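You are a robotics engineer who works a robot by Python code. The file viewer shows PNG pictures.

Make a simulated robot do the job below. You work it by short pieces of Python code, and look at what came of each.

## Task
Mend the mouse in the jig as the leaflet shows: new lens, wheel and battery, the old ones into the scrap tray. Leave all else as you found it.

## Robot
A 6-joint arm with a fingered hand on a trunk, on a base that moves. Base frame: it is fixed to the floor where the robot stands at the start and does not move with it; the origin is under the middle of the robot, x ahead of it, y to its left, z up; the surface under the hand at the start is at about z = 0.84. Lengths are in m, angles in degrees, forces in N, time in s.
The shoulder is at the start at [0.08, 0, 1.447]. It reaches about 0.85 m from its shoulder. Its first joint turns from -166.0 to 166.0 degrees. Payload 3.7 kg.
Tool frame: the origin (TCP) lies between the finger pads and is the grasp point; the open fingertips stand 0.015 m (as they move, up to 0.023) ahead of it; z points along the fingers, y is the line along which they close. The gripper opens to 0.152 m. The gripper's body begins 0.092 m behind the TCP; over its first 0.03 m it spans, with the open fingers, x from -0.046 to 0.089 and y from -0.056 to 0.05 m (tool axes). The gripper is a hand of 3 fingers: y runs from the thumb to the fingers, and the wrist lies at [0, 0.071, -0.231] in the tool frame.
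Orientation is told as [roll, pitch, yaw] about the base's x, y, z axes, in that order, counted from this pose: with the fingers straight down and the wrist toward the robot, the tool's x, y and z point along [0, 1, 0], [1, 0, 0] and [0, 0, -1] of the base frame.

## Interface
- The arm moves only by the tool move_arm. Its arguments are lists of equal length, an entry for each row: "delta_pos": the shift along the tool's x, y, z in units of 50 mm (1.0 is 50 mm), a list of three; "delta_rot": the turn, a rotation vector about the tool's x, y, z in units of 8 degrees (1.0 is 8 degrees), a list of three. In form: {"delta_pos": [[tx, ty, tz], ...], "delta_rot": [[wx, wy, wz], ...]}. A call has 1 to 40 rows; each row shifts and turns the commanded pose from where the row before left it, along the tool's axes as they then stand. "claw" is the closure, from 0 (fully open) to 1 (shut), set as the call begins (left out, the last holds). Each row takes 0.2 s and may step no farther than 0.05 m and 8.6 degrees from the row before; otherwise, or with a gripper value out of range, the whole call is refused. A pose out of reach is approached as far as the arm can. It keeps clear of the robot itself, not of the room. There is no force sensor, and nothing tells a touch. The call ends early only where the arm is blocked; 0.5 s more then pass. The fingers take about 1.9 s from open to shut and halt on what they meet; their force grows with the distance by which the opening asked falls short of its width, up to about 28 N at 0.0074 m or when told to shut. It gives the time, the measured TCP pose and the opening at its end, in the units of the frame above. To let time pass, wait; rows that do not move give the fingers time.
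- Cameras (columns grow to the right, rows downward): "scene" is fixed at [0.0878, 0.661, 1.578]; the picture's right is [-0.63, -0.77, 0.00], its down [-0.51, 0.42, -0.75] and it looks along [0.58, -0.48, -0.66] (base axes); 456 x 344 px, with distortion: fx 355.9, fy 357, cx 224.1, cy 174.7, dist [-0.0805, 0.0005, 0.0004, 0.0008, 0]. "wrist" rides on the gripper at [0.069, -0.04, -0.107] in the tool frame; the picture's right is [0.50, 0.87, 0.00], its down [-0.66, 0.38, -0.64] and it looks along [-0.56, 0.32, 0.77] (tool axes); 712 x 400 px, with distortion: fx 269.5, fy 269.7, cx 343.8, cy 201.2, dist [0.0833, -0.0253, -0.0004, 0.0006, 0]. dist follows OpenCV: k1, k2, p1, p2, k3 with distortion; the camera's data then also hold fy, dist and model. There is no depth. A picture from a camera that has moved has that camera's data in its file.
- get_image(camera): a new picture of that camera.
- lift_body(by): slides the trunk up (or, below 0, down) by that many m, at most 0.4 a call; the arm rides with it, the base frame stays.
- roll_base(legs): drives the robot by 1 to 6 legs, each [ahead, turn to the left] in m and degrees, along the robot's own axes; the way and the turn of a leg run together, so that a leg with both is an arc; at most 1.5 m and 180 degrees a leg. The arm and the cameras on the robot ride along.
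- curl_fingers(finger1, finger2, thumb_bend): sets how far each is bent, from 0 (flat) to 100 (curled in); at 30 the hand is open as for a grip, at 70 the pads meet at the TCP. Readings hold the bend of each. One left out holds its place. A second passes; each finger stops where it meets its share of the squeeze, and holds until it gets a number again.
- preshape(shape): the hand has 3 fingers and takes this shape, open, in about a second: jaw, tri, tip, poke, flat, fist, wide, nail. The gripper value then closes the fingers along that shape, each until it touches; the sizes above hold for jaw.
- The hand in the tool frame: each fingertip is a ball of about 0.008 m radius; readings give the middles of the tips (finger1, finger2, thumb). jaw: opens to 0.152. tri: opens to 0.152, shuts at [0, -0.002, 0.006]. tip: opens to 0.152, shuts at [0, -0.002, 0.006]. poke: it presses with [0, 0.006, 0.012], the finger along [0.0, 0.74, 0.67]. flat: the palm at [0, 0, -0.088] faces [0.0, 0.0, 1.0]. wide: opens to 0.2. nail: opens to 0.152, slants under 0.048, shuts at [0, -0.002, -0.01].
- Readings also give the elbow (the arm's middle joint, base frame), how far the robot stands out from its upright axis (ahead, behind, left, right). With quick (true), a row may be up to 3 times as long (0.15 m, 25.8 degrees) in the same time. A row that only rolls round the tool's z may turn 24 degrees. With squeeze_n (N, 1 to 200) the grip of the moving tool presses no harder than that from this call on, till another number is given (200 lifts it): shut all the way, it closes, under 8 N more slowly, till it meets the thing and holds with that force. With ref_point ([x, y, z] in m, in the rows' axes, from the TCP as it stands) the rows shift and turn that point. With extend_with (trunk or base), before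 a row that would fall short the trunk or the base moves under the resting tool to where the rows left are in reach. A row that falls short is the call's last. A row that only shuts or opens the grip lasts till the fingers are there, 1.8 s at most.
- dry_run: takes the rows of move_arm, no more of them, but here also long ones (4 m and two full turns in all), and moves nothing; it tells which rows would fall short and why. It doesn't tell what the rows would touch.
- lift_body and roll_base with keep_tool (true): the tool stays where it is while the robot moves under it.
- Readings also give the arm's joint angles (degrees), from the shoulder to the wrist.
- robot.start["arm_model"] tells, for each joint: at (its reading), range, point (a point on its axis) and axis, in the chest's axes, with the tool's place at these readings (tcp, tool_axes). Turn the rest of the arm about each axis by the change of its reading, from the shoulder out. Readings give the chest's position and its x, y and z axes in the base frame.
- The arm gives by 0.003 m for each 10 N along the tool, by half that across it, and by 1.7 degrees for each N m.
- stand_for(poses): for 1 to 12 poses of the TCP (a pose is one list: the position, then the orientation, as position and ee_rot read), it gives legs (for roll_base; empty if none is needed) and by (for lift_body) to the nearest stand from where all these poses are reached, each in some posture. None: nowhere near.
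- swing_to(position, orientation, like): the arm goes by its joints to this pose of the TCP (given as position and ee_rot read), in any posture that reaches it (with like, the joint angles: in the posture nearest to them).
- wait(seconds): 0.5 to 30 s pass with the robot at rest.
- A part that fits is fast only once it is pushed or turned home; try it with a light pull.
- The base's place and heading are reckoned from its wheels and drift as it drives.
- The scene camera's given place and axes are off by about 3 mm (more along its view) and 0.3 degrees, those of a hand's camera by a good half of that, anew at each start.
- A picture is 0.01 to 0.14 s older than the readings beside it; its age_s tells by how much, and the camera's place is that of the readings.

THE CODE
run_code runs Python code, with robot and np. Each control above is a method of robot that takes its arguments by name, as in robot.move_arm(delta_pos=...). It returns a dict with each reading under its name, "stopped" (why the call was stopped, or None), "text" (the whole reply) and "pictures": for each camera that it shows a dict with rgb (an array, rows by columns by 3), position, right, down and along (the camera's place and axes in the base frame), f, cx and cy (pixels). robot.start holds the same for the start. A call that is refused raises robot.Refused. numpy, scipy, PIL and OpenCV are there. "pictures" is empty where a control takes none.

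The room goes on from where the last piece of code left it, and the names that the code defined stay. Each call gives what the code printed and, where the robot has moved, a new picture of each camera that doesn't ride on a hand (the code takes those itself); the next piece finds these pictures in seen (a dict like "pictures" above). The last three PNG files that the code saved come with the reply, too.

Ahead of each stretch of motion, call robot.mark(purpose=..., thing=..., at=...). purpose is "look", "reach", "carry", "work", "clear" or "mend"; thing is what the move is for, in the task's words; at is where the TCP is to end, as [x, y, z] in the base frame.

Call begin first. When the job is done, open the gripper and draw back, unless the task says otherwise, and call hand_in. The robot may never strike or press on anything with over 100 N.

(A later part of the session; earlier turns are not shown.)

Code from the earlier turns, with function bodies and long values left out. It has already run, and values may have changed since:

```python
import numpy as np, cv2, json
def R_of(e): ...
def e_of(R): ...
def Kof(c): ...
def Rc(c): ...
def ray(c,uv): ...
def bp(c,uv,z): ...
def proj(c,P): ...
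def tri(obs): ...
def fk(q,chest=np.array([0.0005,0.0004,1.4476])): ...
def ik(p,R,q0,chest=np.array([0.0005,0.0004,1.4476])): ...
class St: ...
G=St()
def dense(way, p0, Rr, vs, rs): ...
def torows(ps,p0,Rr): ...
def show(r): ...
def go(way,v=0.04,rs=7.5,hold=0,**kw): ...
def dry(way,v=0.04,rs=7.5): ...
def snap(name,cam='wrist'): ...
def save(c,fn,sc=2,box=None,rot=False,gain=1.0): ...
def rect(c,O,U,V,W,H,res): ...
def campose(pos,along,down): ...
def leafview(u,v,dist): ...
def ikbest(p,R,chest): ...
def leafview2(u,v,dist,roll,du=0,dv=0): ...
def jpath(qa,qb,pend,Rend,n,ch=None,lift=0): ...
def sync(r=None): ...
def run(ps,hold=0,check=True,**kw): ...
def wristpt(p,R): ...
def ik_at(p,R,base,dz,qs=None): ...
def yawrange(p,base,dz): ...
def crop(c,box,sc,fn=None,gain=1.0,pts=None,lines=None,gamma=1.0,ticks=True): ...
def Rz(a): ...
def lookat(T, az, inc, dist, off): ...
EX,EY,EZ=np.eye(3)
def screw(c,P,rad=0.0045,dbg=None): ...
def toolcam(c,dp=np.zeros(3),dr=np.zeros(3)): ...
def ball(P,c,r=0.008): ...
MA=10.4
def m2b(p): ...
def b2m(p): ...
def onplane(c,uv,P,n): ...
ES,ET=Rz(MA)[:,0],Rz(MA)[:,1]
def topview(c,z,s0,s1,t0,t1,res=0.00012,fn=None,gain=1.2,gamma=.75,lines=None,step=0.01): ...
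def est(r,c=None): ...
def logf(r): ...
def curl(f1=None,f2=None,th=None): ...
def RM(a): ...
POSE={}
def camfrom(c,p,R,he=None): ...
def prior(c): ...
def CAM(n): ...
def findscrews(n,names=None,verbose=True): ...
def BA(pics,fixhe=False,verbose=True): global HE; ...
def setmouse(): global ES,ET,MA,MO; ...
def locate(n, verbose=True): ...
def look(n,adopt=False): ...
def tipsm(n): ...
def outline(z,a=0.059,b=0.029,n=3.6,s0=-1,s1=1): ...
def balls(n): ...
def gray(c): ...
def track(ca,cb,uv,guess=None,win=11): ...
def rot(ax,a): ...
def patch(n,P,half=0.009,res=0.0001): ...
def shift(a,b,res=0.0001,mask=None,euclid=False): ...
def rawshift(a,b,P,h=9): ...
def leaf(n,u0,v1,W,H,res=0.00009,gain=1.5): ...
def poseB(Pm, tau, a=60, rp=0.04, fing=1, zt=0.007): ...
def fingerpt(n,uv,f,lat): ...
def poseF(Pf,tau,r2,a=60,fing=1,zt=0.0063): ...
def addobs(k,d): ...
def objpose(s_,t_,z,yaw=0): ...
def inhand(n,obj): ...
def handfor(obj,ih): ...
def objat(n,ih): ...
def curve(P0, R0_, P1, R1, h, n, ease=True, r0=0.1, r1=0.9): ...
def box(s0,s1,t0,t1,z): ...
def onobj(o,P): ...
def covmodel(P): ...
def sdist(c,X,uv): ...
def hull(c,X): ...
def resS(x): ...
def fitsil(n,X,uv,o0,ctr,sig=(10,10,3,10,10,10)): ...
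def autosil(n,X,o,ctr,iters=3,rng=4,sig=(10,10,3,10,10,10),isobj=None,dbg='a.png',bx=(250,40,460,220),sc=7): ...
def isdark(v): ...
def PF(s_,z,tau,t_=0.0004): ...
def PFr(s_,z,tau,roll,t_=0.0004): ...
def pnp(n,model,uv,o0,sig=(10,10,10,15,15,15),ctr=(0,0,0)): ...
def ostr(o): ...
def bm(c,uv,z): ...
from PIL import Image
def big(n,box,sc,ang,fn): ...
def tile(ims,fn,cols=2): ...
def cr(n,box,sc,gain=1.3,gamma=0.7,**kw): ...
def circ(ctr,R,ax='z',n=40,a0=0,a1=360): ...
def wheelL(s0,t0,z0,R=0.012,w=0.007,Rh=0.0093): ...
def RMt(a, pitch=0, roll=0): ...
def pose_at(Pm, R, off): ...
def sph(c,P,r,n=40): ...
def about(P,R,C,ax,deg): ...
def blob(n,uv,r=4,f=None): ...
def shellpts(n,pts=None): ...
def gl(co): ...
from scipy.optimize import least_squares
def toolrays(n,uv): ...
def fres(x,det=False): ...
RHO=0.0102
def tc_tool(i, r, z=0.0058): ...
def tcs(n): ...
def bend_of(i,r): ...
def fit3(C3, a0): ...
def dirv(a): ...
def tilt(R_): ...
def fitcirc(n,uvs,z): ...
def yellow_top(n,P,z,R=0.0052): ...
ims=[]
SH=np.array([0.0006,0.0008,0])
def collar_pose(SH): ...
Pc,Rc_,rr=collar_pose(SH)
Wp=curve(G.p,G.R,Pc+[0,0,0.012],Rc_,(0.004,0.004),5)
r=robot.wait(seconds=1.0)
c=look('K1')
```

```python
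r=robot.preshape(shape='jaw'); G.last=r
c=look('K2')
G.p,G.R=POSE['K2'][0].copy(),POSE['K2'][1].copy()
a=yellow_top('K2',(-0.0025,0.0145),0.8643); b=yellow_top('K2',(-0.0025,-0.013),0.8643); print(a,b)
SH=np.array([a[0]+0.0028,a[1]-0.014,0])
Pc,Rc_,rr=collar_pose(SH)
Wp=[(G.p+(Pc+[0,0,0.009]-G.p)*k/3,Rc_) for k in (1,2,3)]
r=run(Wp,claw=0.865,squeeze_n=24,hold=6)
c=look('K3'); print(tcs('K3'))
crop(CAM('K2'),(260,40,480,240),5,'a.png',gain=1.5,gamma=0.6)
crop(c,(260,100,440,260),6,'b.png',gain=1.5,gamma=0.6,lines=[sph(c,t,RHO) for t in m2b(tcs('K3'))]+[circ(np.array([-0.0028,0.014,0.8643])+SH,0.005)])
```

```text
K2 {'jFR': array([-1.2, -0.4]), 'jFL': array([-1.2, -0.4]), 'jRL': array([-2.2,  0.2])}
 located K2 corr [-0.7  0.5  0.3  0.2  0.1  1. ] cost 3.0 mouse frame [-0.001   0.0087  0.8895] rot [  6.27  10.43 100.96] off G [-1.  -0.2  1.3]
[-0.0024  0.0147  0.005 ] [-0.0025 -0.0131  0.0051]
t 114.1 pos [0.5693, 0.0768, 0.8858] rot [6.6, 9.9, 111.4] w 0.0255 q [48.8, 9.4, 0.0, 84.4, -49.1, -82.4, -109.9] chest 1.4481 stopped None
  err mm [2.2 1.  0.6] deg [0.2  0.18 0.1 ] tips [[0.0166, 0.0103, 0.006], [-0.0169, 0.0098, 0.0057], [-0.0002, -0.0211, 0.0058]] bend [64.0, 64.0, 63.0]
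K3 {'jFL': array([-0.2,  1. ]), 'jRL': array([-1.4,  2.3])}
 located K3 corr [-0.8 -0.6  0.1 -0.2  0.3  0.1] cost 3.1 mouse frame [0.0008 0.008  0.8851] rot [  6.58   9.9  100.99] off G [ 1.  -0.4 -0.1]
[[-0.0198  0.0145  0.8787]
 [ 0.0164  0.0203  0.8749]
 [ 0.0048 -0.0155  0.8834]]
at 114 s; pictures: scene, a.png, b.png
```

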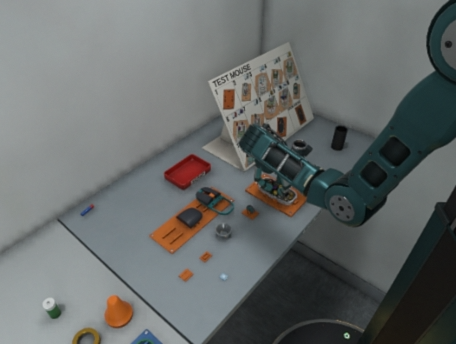

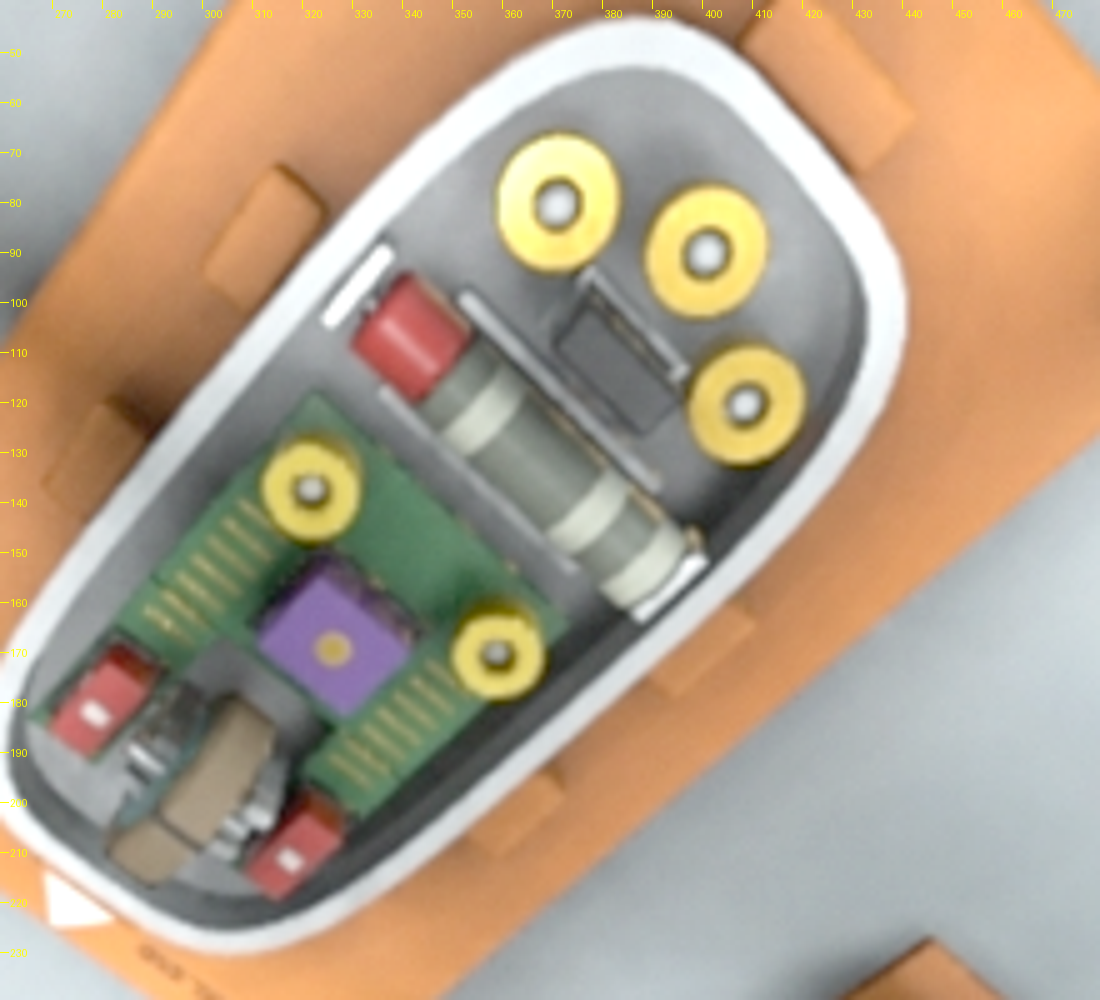

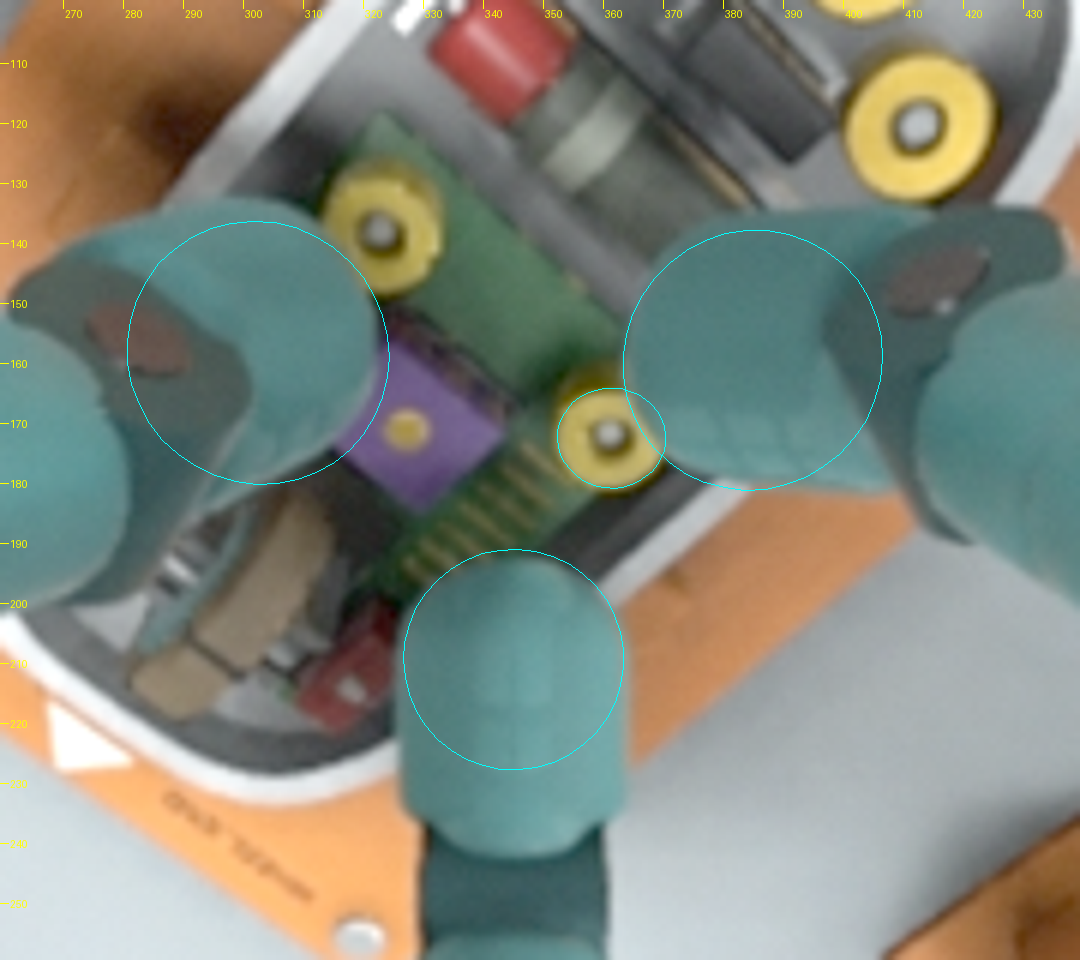

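```python
def bend_of(i,r): return 70-(r-0.0085)/0.00195
r=curl(f1=65.2,f2=65.4,th=66.9)
G.p,G.R=POSE['K3'][0].copy(),POSE['K3'][1].copy()
Pd=Pc+[0,0,-0.0022]-ES*0.0003
r=run([(G.p+(Pd-G.p)*k,Rc_) for k in (0.55,0.85,1.0)],hold=1)
c=look('K4'); print(tcs('K4')); print(shellpts('K4'))
crop(c,(280,100,440,240),7,'b.png',gain=1.8,gamma=0.6,lines=[sph(c,t,RHO) for t in m2b(tcs('K4'))]+[circ(np.array([-0.0028,0.014,0.8643])+SH,0.005)])
```

```text
t 115.1 pos [0.5694, 0.0768, 0.8859] rot [6.6, 9.9, 111.4] w 0.0141 q [48.8, 9.4, 0.0, 84.4, -49.1, -82.4, -109.9] chest 1.4481 stopped None
  err mm [2.3 1.  0.7] deg [0.2  0.18 0.1 ] tips [[0.0145, 0.0089, 0.0068], [-0.0163, 0.0087, 0.0068], [0.0001, -0.0164, 0.006]] bend [65.0, 65.0, 66.0]
[(65.0, np.float64(0.017), 0.0068), (65.0, np.float64(0.0185), 0.0068), (66.0, np.float64(0.0164), 0.006)]
t 116.0 pos [0.5673, 0.0765, 0.8784] rot [6.3, 10.5, 111.3] w 0.0141 q [48.3, 9.3, 0.0, 82.6, -49.9, -81.2, -107.9] chest 1.4473 stopped None
  err mm [0.5 0.8 4.4] deg [-0.25 -0.32  0.06] tips [[0.0145, 0.0089, 0.0068], [-0.0163, 0.0087, 0.0068], [0.0008, -0.0152, 0.0064]] bend [65.0, 65.0, 66.0]
K4 {'jFL': array([-0.3,  0.4]), 'jRL': array([-0.7,  0.4])}
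 located K4 corr [-0.3 -0.  -0.1 -0.1  0.4 -0.4] cost 0.5 mouse frame [-0.0002  0.0087  0.8779] rot [  6.34  10.54 100.88] off G [0.3 0.2 4. ]
[[-0.0184  0.014   0.8706]
 [ 0.0151  0.0195  0.8669]
 [ 0.0018 -0.0094  0.875 ]]
[array([ 34.8, -17.1]), array([37.3, 14.8]), array([ -2.7, -14.5]), array([-3.3, 13.6]), array([-39.4,  15.7])]
at 116 s; pictures: scene, b.png
```

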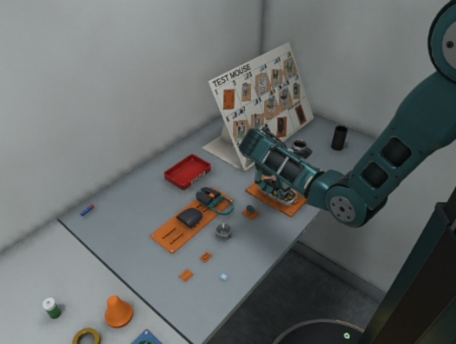

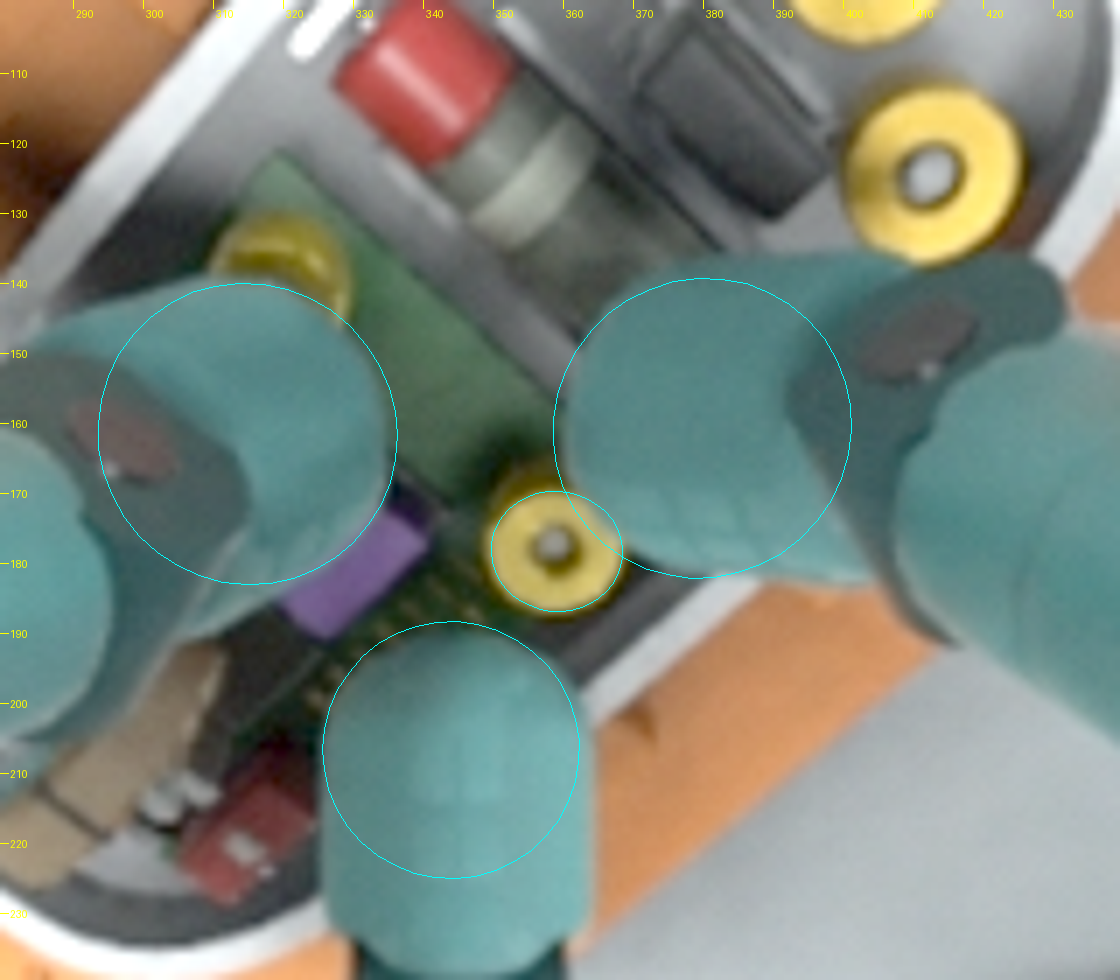

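```python
r=curl(f1=68.9,f2=68.2)
c=look('K5'); print(tcs('K5'))
crop(c,(280,100,440,240),7,'b.png',gain=1.8,gamma=0.6,lines=[sph(c,t,RHO) for t in m2b(tcs('K5'))]+[circ(np.array([-0.0028,0.014,0.8643])+SH,0.005)])
Cth=m2b([0.0018,-0.0094,0.875]); AXp=Rz(MA)@dirv(10) if False else (m2b(dirv(10))-m2b([0,0,0]))
dry([about(G.p,G.R,Cth,AXp,d) for d in (5,10,15,20)])
```

```text
t 117.3 pos [0.5682, 0.0767, 0.8744] rot [6.5, 10.3, 111.3] w 0.0094 q [48.4, 9.3, 0.0, 82.1, -49.8, -81.0, -107.6] chest 1.4472 stopped None
  err mm [1.4 1.  0.4] deg [-0.14 -0.06  0.02] tips [[0.0111, 0.0055, 0.0063], [-0.0104, 0.0051, 0.0051], [0.0003, -0.0163, 0.006]] bend [68.0, 69.0, 65.0]
[(68.0, np.float64(0.0124), 0.0063), (69.0, np.float64(0.0116), 0.0051), (65.0, np.float64(0.0163), 0.006)]
K5 {'jFL': array([-0. , -0.2]), 'jRL': array([-0.8,  0.4])}
 located K5 corr [-0.2 -0.1  0.4  0.1 -0.1  0.1] cost 0.7 mouse frame [0.0001 0.0091 0.8749] rot [  6.47  10.29 100.91] off G [0.5 0.7 1. ]
[[-0.0142  0.0119  0.8684]
 [ 0.0103  0.0159  0.8669]
 [ 0.0027 -0.0098  0.8725]]
4 every row is in reach
fingertips at the last pose, as now bent (base frame): [[0.553, 0.078, 0.876], [0.572, 0.084, 0.875], [0.571, 0.062, 0.872]]
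at 117 s; pictures: scene, b.png
```

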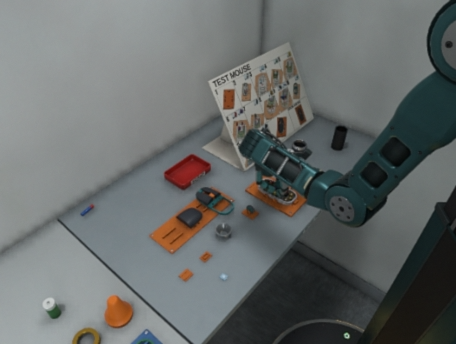

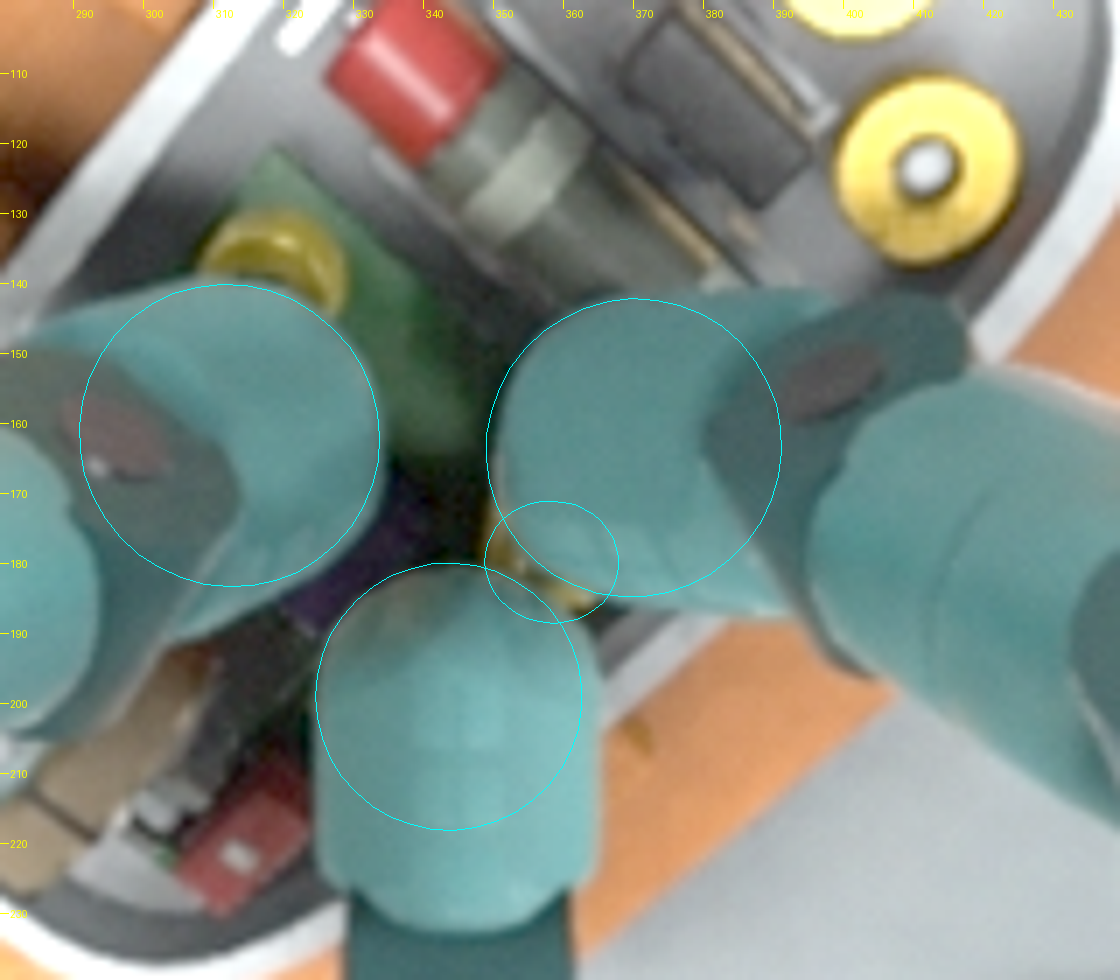

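```python
robot.mark(purpose='work',thing='left collar',at=[float(x) for x in G.p+[0,0,0.012]])
Cth=m2b([0.0027,-0.0098,0.8725])
pA,RA=G.p.copy(),G.R.copy()
Wp=[]
for sk,d in [(0.0035,2),(0.0045,6.5),(0.0045,11)]:
    P_,R_=about(pA,RA,Cth,AXp,d); Wp.append((P_+[0,0,-sk],R_))
r=run(Wp,hold=0)
c=look('K6'); print(tcs('K6'))
crop(c,(280,100,440,240),7,'b.png',gain=1.8,gamma=0.6,lines=[circ(np.array([-0.0028,0.014,0.8643])+SH,0.005)])
```

```text
t 118.4 pos [0.5688, 0.075, 0.8779] rot [6.4, -0.2, 111.1] w 0.0096 q [54.7, 12.0, 0.0, 82.6, -38.3, -82.2, -116.6] chest 1.4472 stopped None
  err mm [ 1.8 -0.1  4.9] deg [-0.63 -0.18 -0.17] tips [[0.0101, 0.0062, 0.0069], [-0.0112, 0.0062, 0.006], [0.001, -0.017, 0.0047]] bend [68.0, 68.0, 64.0]
K6 {'jFL': array([-0.2,  0.6]), 'jRL': array([-0.5,  1. ])}
 located K6 corr [-0.4 -0.2 -0.1 -0.1  0.2  0.1] cost 0.6 mouse frame [0.0004 0.0079 0.8772] rot [  6.35  -0.24 100.75] off G [0.8 0.1 4.2]
[[-0.0133  0.0126  0.871 ]
 [ 0.0109  0.0172  0.8692]
 [ 0.0025 -0.0111  0.8726]]
at 119 s; pictures: scene, b.png
```

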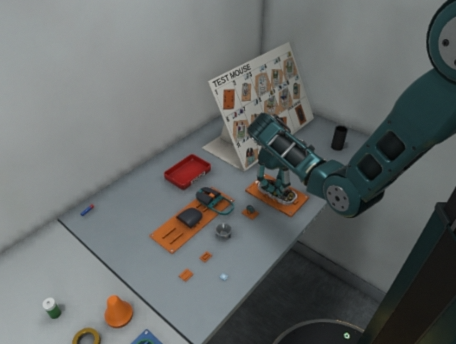

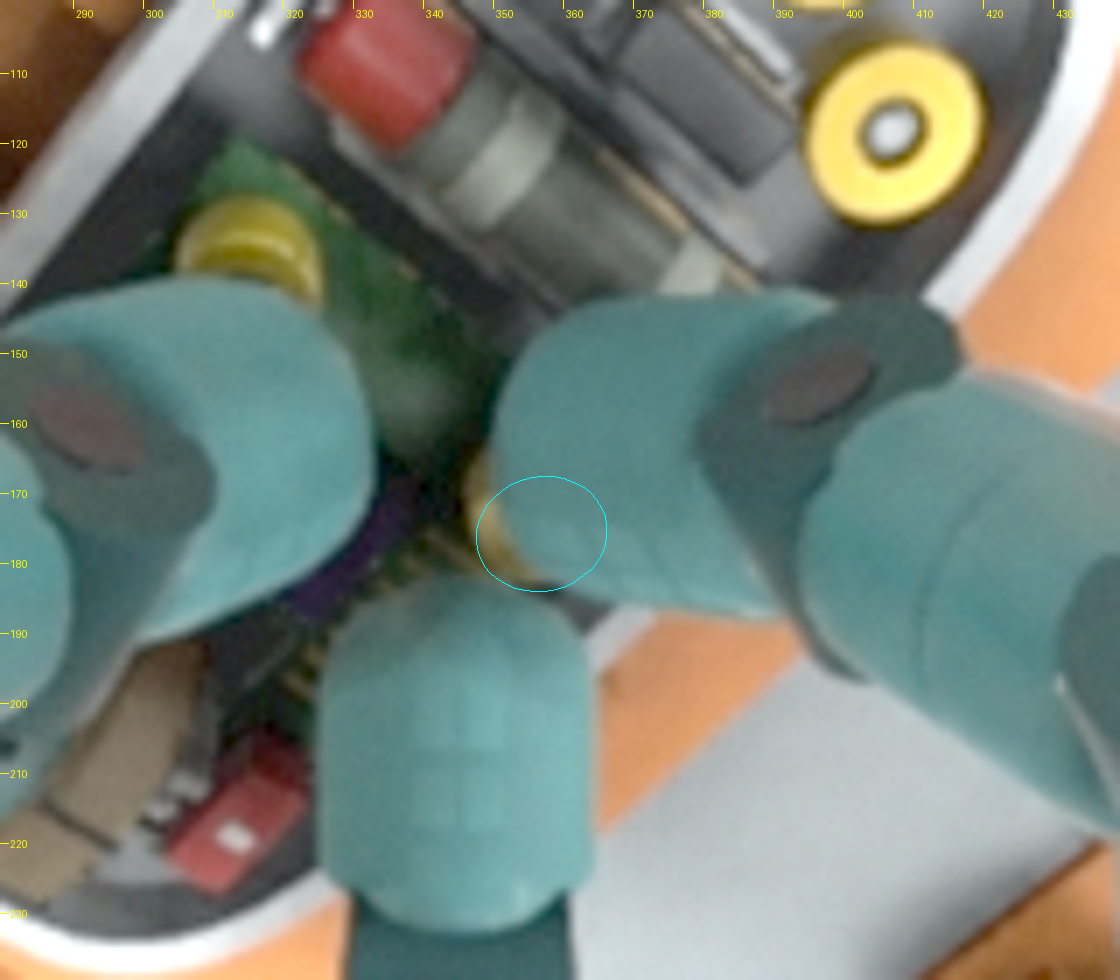

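```python
from scipy.ndimage import map_coordinates
def yblob(n,P,r=5):
    uv=proj(CAM(n),m2b(P))[0]
    f=lambda A: A[...,0]+A[...,1]-1.6*A[...,2]
    uv=blob(n,uv,r,f); return blob(n,uv,r,f)
names=['H0','H1','H8','J0','J1','K2','K3','F9','F8','F1','F0']
FE={'nR':(0.0358,-0.015,0.863),'nL':(0.0358,0.015,0.863),'pR':(-0.003,-0.014,0.862),'pL':(-0.003,0.014,0.862),'wR':(-0.0396,-0.014,0.859),'wM':(-0.0466,0,0.859),'wL':(-0.0396,0.014,0.859),'sd':(0.0093,0,0.863),'cR':(-0.003,-0.014,0.864),'cL':(-0.003,0.014,0.864),'yR':(-0.0396,-0.014,0.859),'yM':(-0.0466,0,0.859),'yL':(-0.0396,0.014,0.859)}
vis={'H0':'nR nL pR pL wL sd cR cL yL','H1':'nR nL pR pL wL sd cR cL yL','H8':'nR nL pR wL cR yL','J0':'nR nL pR pL wL sd cR cL yL','J1':'nR nL pR pL wL sd cR cL yL','K2':'nR nL pR pL wR wM wL sd cR cL yR yM yL','K3':'pR pL wR wM wL sd yR yM yL','F1':'wR wM wL yR yM yL','F0':'wR wM wL yR yM yL'}
OB={}
for n,ks in vis.items():
    c=CAM(n); sh=SH if n[0] in 'JK' else np.zeros(3)
    for k in ks.split():
        P=np.array(FE[k])+sh
        if k[0] in 'cy':
            x=yellow_top(n,P,P[2],R=0.005 if k[0]=='c' else 0.0056); uv=proj(c,m2b([x[0],x[1],P[2]]))[0]
        elif k=='sd': uv=yblob(n,P,6)
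        else:
            uv=proj(c,m2b(P))[0]; f=(lambda A:A[...,2]); uv=blob(n,uv,4,f); uv=blob(n,uv,3,f)
        OB[n,k]=uv
pn=list(vis)
par0={'n':[0.0358,0.015,0.863],'p':[-0.003,0.014,0.862],'c':[-0.003,0.014,0.864],'w':[-0.0396,0.014,0.859],'y':[-0.0396,0.014,0.859]}
def unpack(x):
    F={}
    for i,g in enumerate('npcwy'):
        s,t,z=x[3*i:3*i+3]; F[g+'R']=np.array([s,-t,z]); F[g+'L']=np.array([s,t,z])
    F['wM']=np.array([x[15],0,x[11]]); F['yM']=np.array([x[16],0,x[14]]); F['sd']=np.array([x[17],0,x[18]])
    return F
def res(x):
    F=unpack(x); out=[]
    for j,n in enumerate(pn):
        d=x[19+4*j:23+4*j]; c=CAM(n)
        for k in vis[n].split():
            P=F[k]; P=np.array([P[0]-d[3]*P[1]+d[0],P[1]+d[3]*P[0]+d[1],P[2]+d[2]])
            out+=list((proj(c,m2b(P))[0]-OB[n,k])/0.35)
        out+=[d[0]/0.0007,d[1]/0.0007,d[2]/0.0004,d[3]/0.01]
    return np.array(out)
x0=np.r_[sum([par0[g] for g in 'npcwy'],[]),-0.0466,-0.0466,0.0093,0.863,np.zeros(4*len(pn))]
s_=least_squares(res,x0,loss='soft_l1',x_scale=0.001); F=unpack(s_.x)
sd=np.sqrt(np.diag(np.linalg.inv(s_.jac.T@s_.jac)))
for k in F: print(k,(F[k]*1000).round(2))
print((sd[:19]*1000).round(2), s_.cost,len(s_.fun))
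for j,n in enumerate(pn): print(n,(s_.x[19+4*j:23+4*j]*1000).round(2), b2m(CAM(n)['position']))
tile([cr('H0',(310,115,380,185),9,gain=1.8,lines=wheelL(0.037,0,0.863)),cr('J1',(315,125,385,195),9,gain=1.8,lines=wheelL(0.038,0.0008,0.863)),cr('K2',(265,160,335,230),9,gain=1.8,lines=wheelL(0.0376,0.0008,0.863)),cr('K2',(265,160,335,230),9,gain=1.8)],'a.png')
```

```text
nR [ 35.68 -15.04 863.42]
nL [ 35.68  15.04 863.42]
pR [ -2.85 -13.77 862.67]
pL [ -2.85  13.77 862.67]
cR [ -2.95 -13.83 864.67]
cL [ -2.95  13.83 864.67]
wR [-39.58 -13.68 860.47]
wL [-39.58  13.68 860.47]
yR [-39.6  -13.91 860.39]
yL [-39.6   13.91 860.39]
wM [-46.47   0.   860.47]
yM [-46.39   0.   860.39]
sd [  9.22   0.   864.51]
[0.57 0.15 0.99 0.35 0.12 0.93 0.35 0.12 0.91 0.26 0.12 0.91 0.26 0.12 0.91 0.28 0.28 0.41 0.94] 89.50891445230764 188
H0 [ 0.15 -0.17 -0.4  -5.5 ] [-0.0386 -0.0409  1.011 ]
H1 [ 0.07 -0.44 -0.58 -4.15] [-0.0243 -0.0501  0.9981]
H8 [ -0.09   0.35  -1.58 -20.72] [-0.0174 -0.05    0.9971]
J0 [  0.24   0.67   0.25 -15.72] [-0.0156 -0.0549  0.9985]
J1 [  0.76   0.85   0.14 -15.32] [-0.0301 -0.0451  0.9939]
K2 [ -0.18   0.33   1.51 -22.14] [-0.0525 -0.0206  1.0071]
K3 [ -0.12   0.45   0.96 -20.79] [-0.0499 -0.0222  1.0028]
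F1 [-0.1  -0.4  -0.12 -6.1 ] [-0.0491 -0.0688  1.0041]
F0 [ -0.57  -0.07   0.02 -10.76] [-0.0894 -0.0273  1.0107]
at 119 s; pictures: a.png
```

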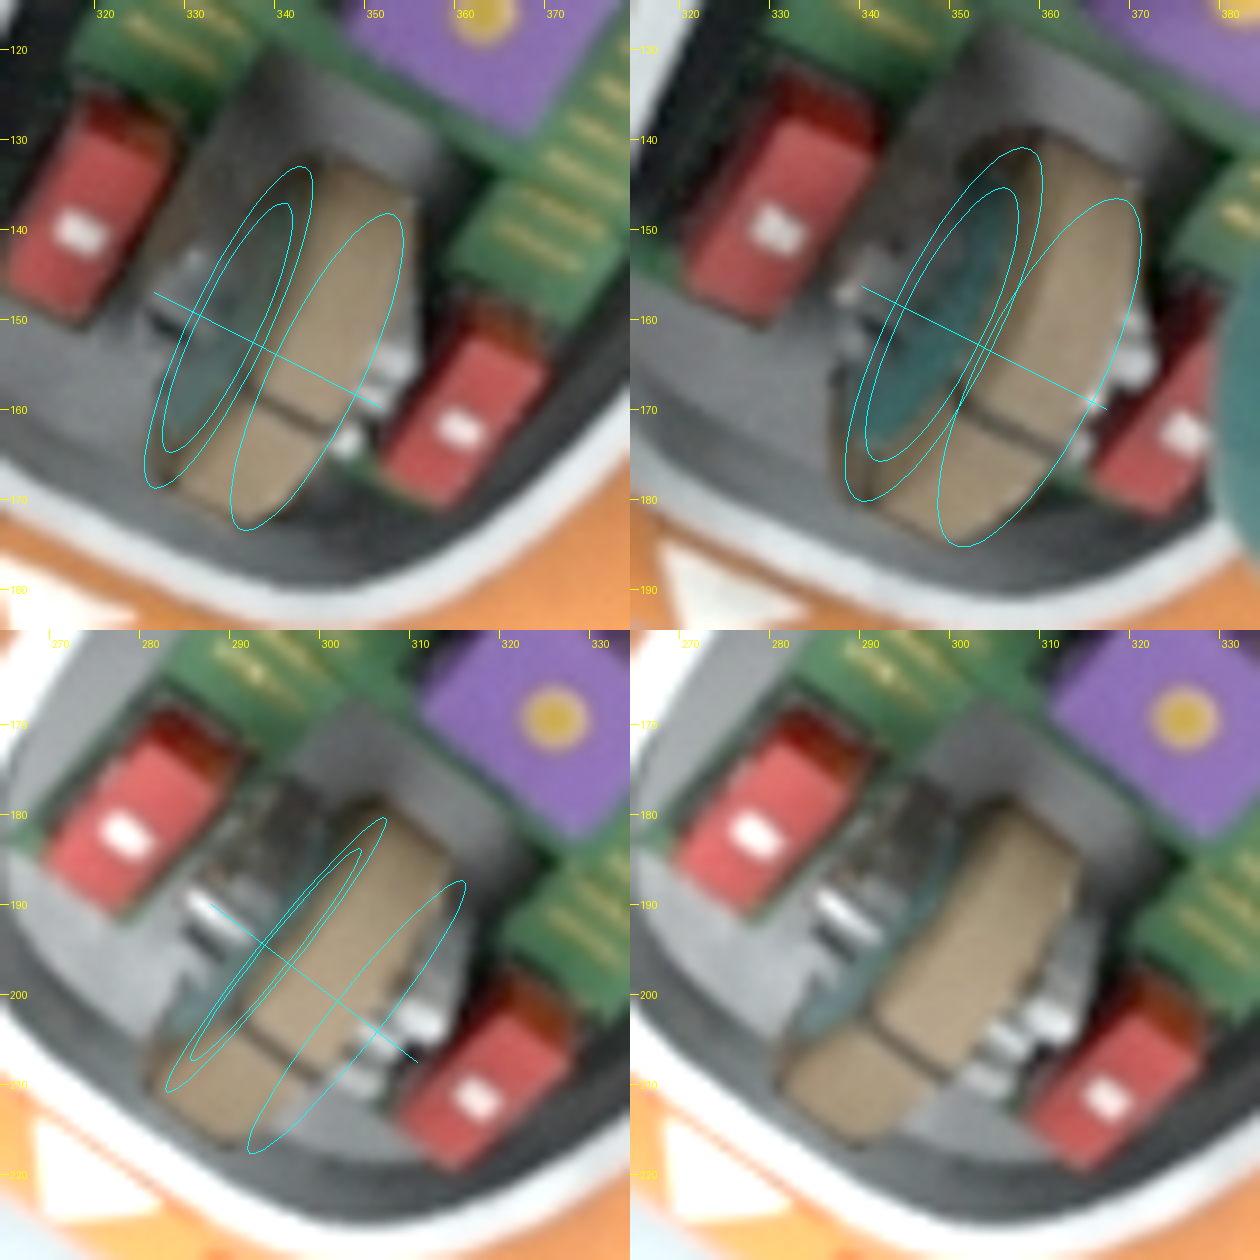

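```python
robot.mark(purpose='mend',thing='left collar',at=[float(x) for x in pA])
Ccol=m2b([-0.002,0.014,0.868])
pB,RB=about(pA,RA,Ccol,EZ,3); pB=pB+ET*0.0013-ES*0.0005
W1=about(pB,RB,Cth,AXp,6); W2=about(pB,RB,Cth,AXp,0)
r=run([(W1[0]+[0,0,-0.0005],W1[1]),(W2[0]+[0,0,-0.001],W2[1]),(W2[0]+[0,0,-0.0035],W2[1])],hold=1)
c=look('K7'); print(tcs('K7'))
r=curl(f1=72,f2=71.5)
c=look('K8'); print(tcs('K8'))
tile([cr(n,(290,120,420,240),5,gain=1.8,gamma=0.6,lines=[circ(np.array([-0.0028,0.014,0.8643])+SH,0.005)]) for n in ('K7','K8')],'a.png')
```

```text
t 120.0 pos [0.5691, 0.0745, 0.8762] rot [6.3, 10.9, 114.3] w 0.0084 q [48.4, 8.3, 0.0, 83.4, -49.8, -78.7, -109.5] chest 1.4484 stopped None
  err mm [ 2.8 -2.5  5.7] deg [-0.6  -0.49  0.06] tips [[0.0099, 0.0068, 0.0049], [-0.0111, 0.0056, 0.0067], [-0.0004, -0.0154, 0.0071]] bend [69.0, 67.0, 68.0]
K7 {'jFL': array([-0.6, -0.4]), 'jRL': array([-1.8, -0.5])}
 located K7 corr [-0.4  0.4  0.3  0.2  0.5 -0.6] cost 1.8 mouse frame [0.0008 0.0074 0.8765] rot [  6.27  10.92 103.79] off G [ 1.9 -2.2  6. ]
[[-0.0126  0.0112  0.8709]
 [ 0.0112  0.015   0.8667]
 [ 0.0048 -0.0106  0.873 ]]
t 121.3 pos [0.5684, 0.0773, 0.8759] rot [6.4, 10.4, 114.1] w 0.0079 q [48.5, 8.3, 0.0, 83.5, -49.3, -78.9, -109.8] chest 1.4483 stopped None
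  err mm [2.1 0.3 5.4] deg [-0.19 -0.2  -0.16] tips [[0.0089, 0.0047, 0.008], [-0.0075, 0.0055, 0.0068], [0.0003, -0.0154, 0.006]] bend [69.0, 69.0, 66.0]
[(69.0, np.float64(0.0101), 0.008), (69.0, np.float64(0.0093), 0.0068), (66.0, np.float64(0.0154), 0.006)]
K8 {'jFL': array([0.4, 0.2]), 'jRL': array([0.1, 1. ])}
 located K8 corr [-0.1 -0.5  0.1 -0.  -0.2  0.2] cost 0.8 mouse frame [-0.      0.0092  0.8756] rot [  6.37  10.4  103.79] off G [ 0.8 -0.6  5.1]
[[-0.0122  0.0106  0.8673]
 [ 0.0069  0.0159  0.8661]
 [ 0.0034 -0.0087  0.873 ]]
at 121 s; pictures: scene, a.png
```

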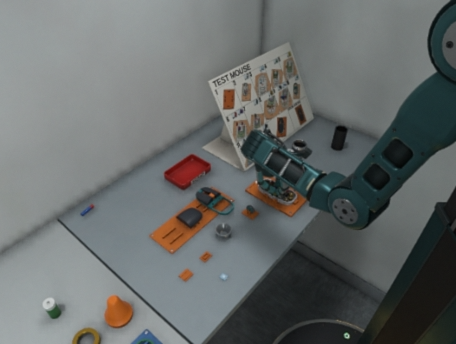

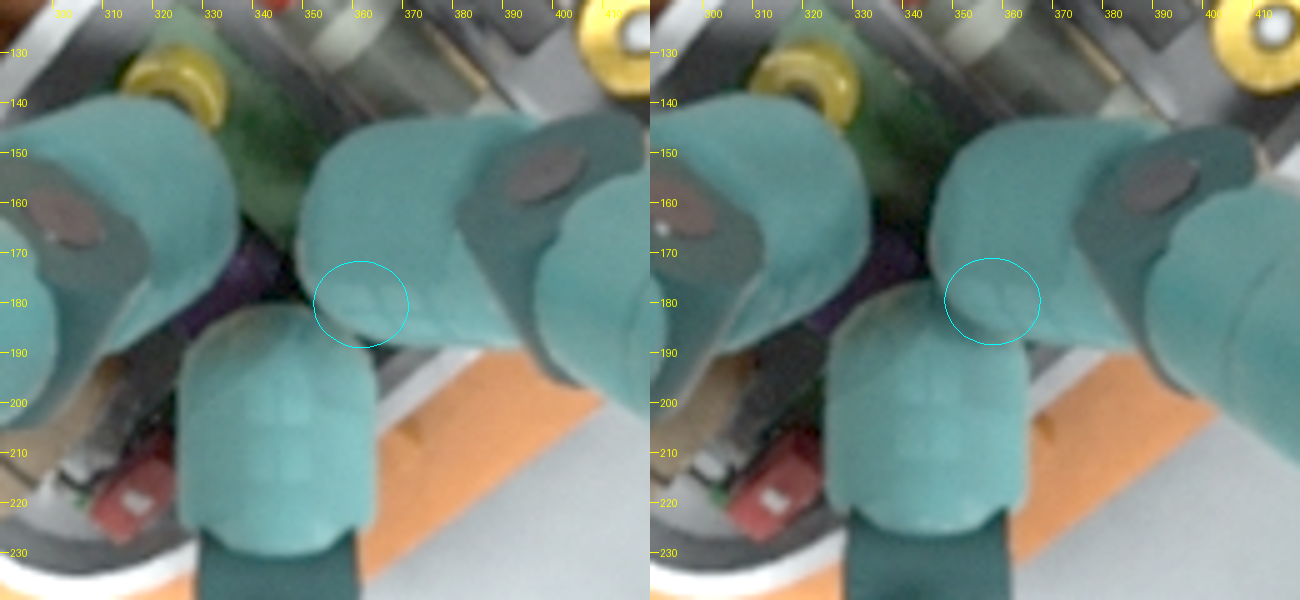

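```python
robot.mark(purpose='work',thing='left collar',at=[float(x) for x in G.p+[0,0,0.012]])
Cth=m2b([0.0034,-0.0087,0.873-0.004])   # commanded frame sits about 4-5 mm lower than the real one
AXp=m2b(dirv(14))-m2b([0,0,0])
pA,RA=G.p.copy(),G.R.copy()
Wp=[]
for sk,d in [(0.0,5),(-0.0003,10),(-0.0005,15)]:
    P_,R_=about(pA,RA,Cth,AXp,d); Wp.append((P_+[0,0,-sk],R_))
r=run(Wp,hold=0)
c=look('K9'); print(tcs('K9'))
tile([cr(n,(290,120,420,240),5,gain=1.8,gamma=0.6,lines=[circ(np.array([-0.0028,0.014,0.8643])+SH,0.005),circ(np.array([-0.0028,0.014,0.8565])+SH,0.005)]) for n in ('K8','K9')],'a.png')
crop(c,(300,130,400,220),10,'b.png',gain=2.5,gamma=0.6)
```

```text
t 122.4 pos [0.5697, 0.0746, 0.8797] rot [6.6, -4.2, 114.1] w 0.0082 q [56.8, 12.9, 0.0, 82.9, -33.8, -81.9, -122.4] chest 1.4479 stopped None
  err mm [ 3.  -1.5  3.8] deg [-0.62 -0.21 -0.18] tips [[0.0106, 0.0062, 0.008], [-0.003, 0.0016, 0.0042], [0.0, -0.0138, 0.0076]] bend [67.0, 72.0, 68.0]
K9 {'jFL': array([-0. ,  0.1]), 'jRL': array([-1.3,  1.4])}
 located K9 corr [-0.5 -0.5  0.4  0.   0.   0.2] cost 2.4 mouse frame [0.0011 0.0068 0.8798] rot [  6.56  -4.19 103.76] off G [ 1.9 -1.8  4. ]
[[-0.0136  0.0112  0.8732]
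 [ 0.0044  0.0107  0.8747]
 [ 0.0039 -0.0082  0.8712]]
at 123 s; pictures: scene, a.png, b.png
```

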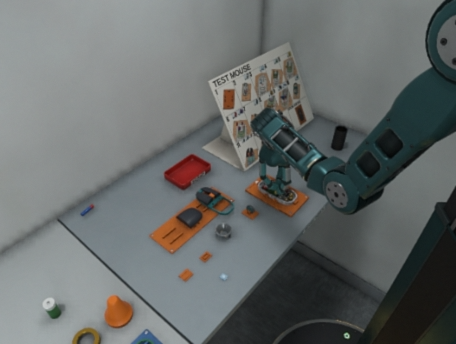

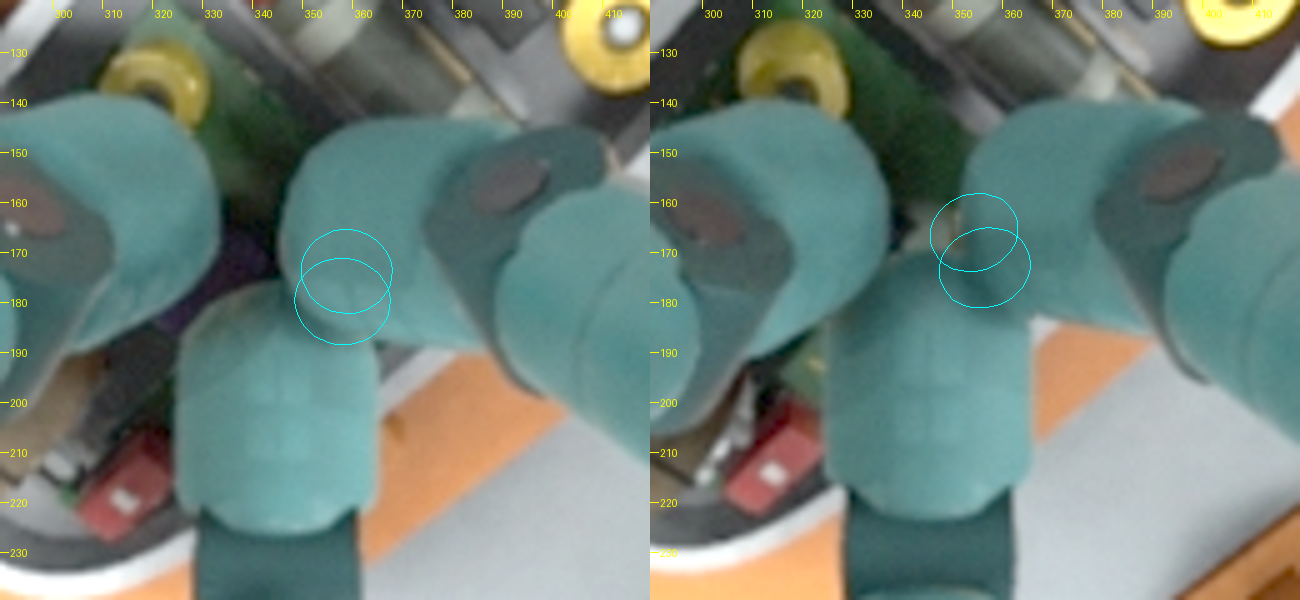

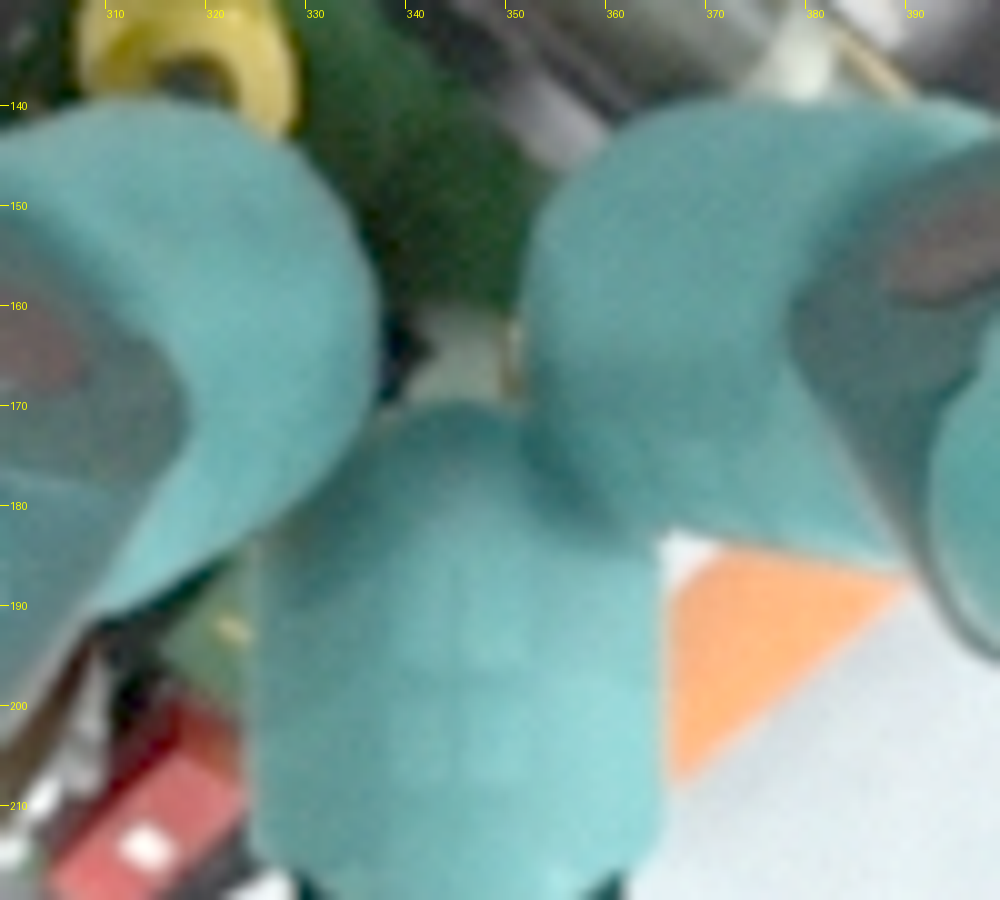

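```python
L=[circ(np.array([-0.0029,sg*0.0139,z])+SH,0.005) for sg in (1,-1) for z in (0.8565,0.8643)]+[circ(np.array([-0.0396,0.0139,0.860])+SH,0.0056)]
crop(CAM('K9'),(295,95,425,215),9,'b.png',gain=2.2,gamma=0.6,lines=L)
save(seen['scene'],'a.png',sc=6,box=(230,150,330,230))
```

```text
at 123 s; pictures: b.png, a.png
```

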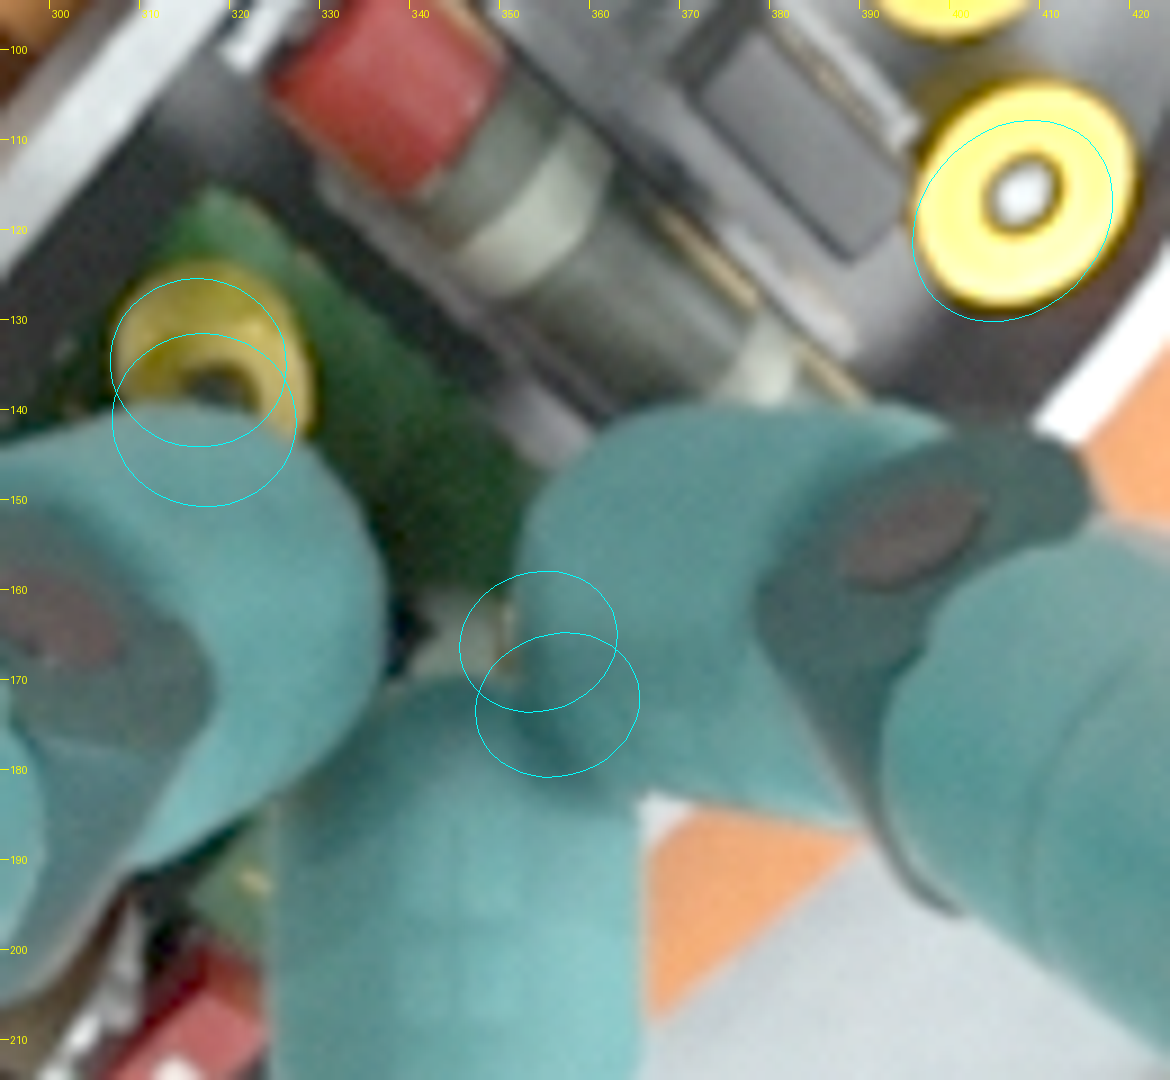

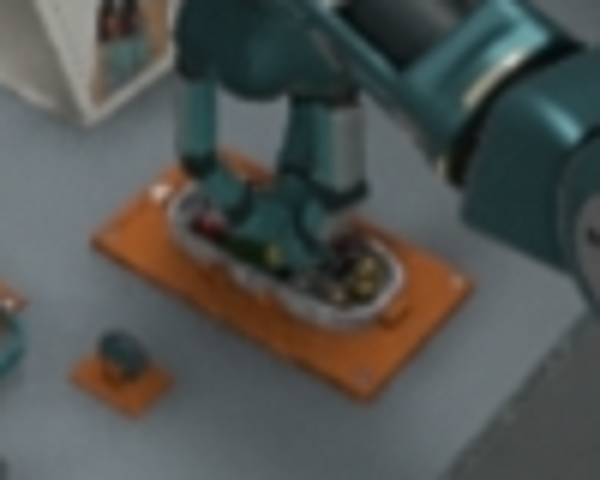

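```python
import glob
fs=sorted(glob.glob('pics/*_scene.png')); print(fs[-12:])
ims=[]
for f in fs[-9:]:
    im=Image.open(f).convert('RGB').crop((255,172,300,208)).resize((450,360),Image.BICUBIC); ims.append((np.clip(np.array(im)/255*2.0,0,1)**0.8*255).astype('uint8'))
tile(ims,'a.png',3)
```

```text
['pics/282_scene.png', 'pics/286_scene.png', 'pics/292_scene.png', 'pics/294_scene.png', 'pics/299_scene.png', 'pics/302_scene.png', 'pics/308_scene.png', 'pics/313_scene.png', 'pics/317_scene.png', 'pics/321_scene.png', 'pics/327_scene.png', 'pics/331_scene.png']
at 123 s; pictures: a.png
```

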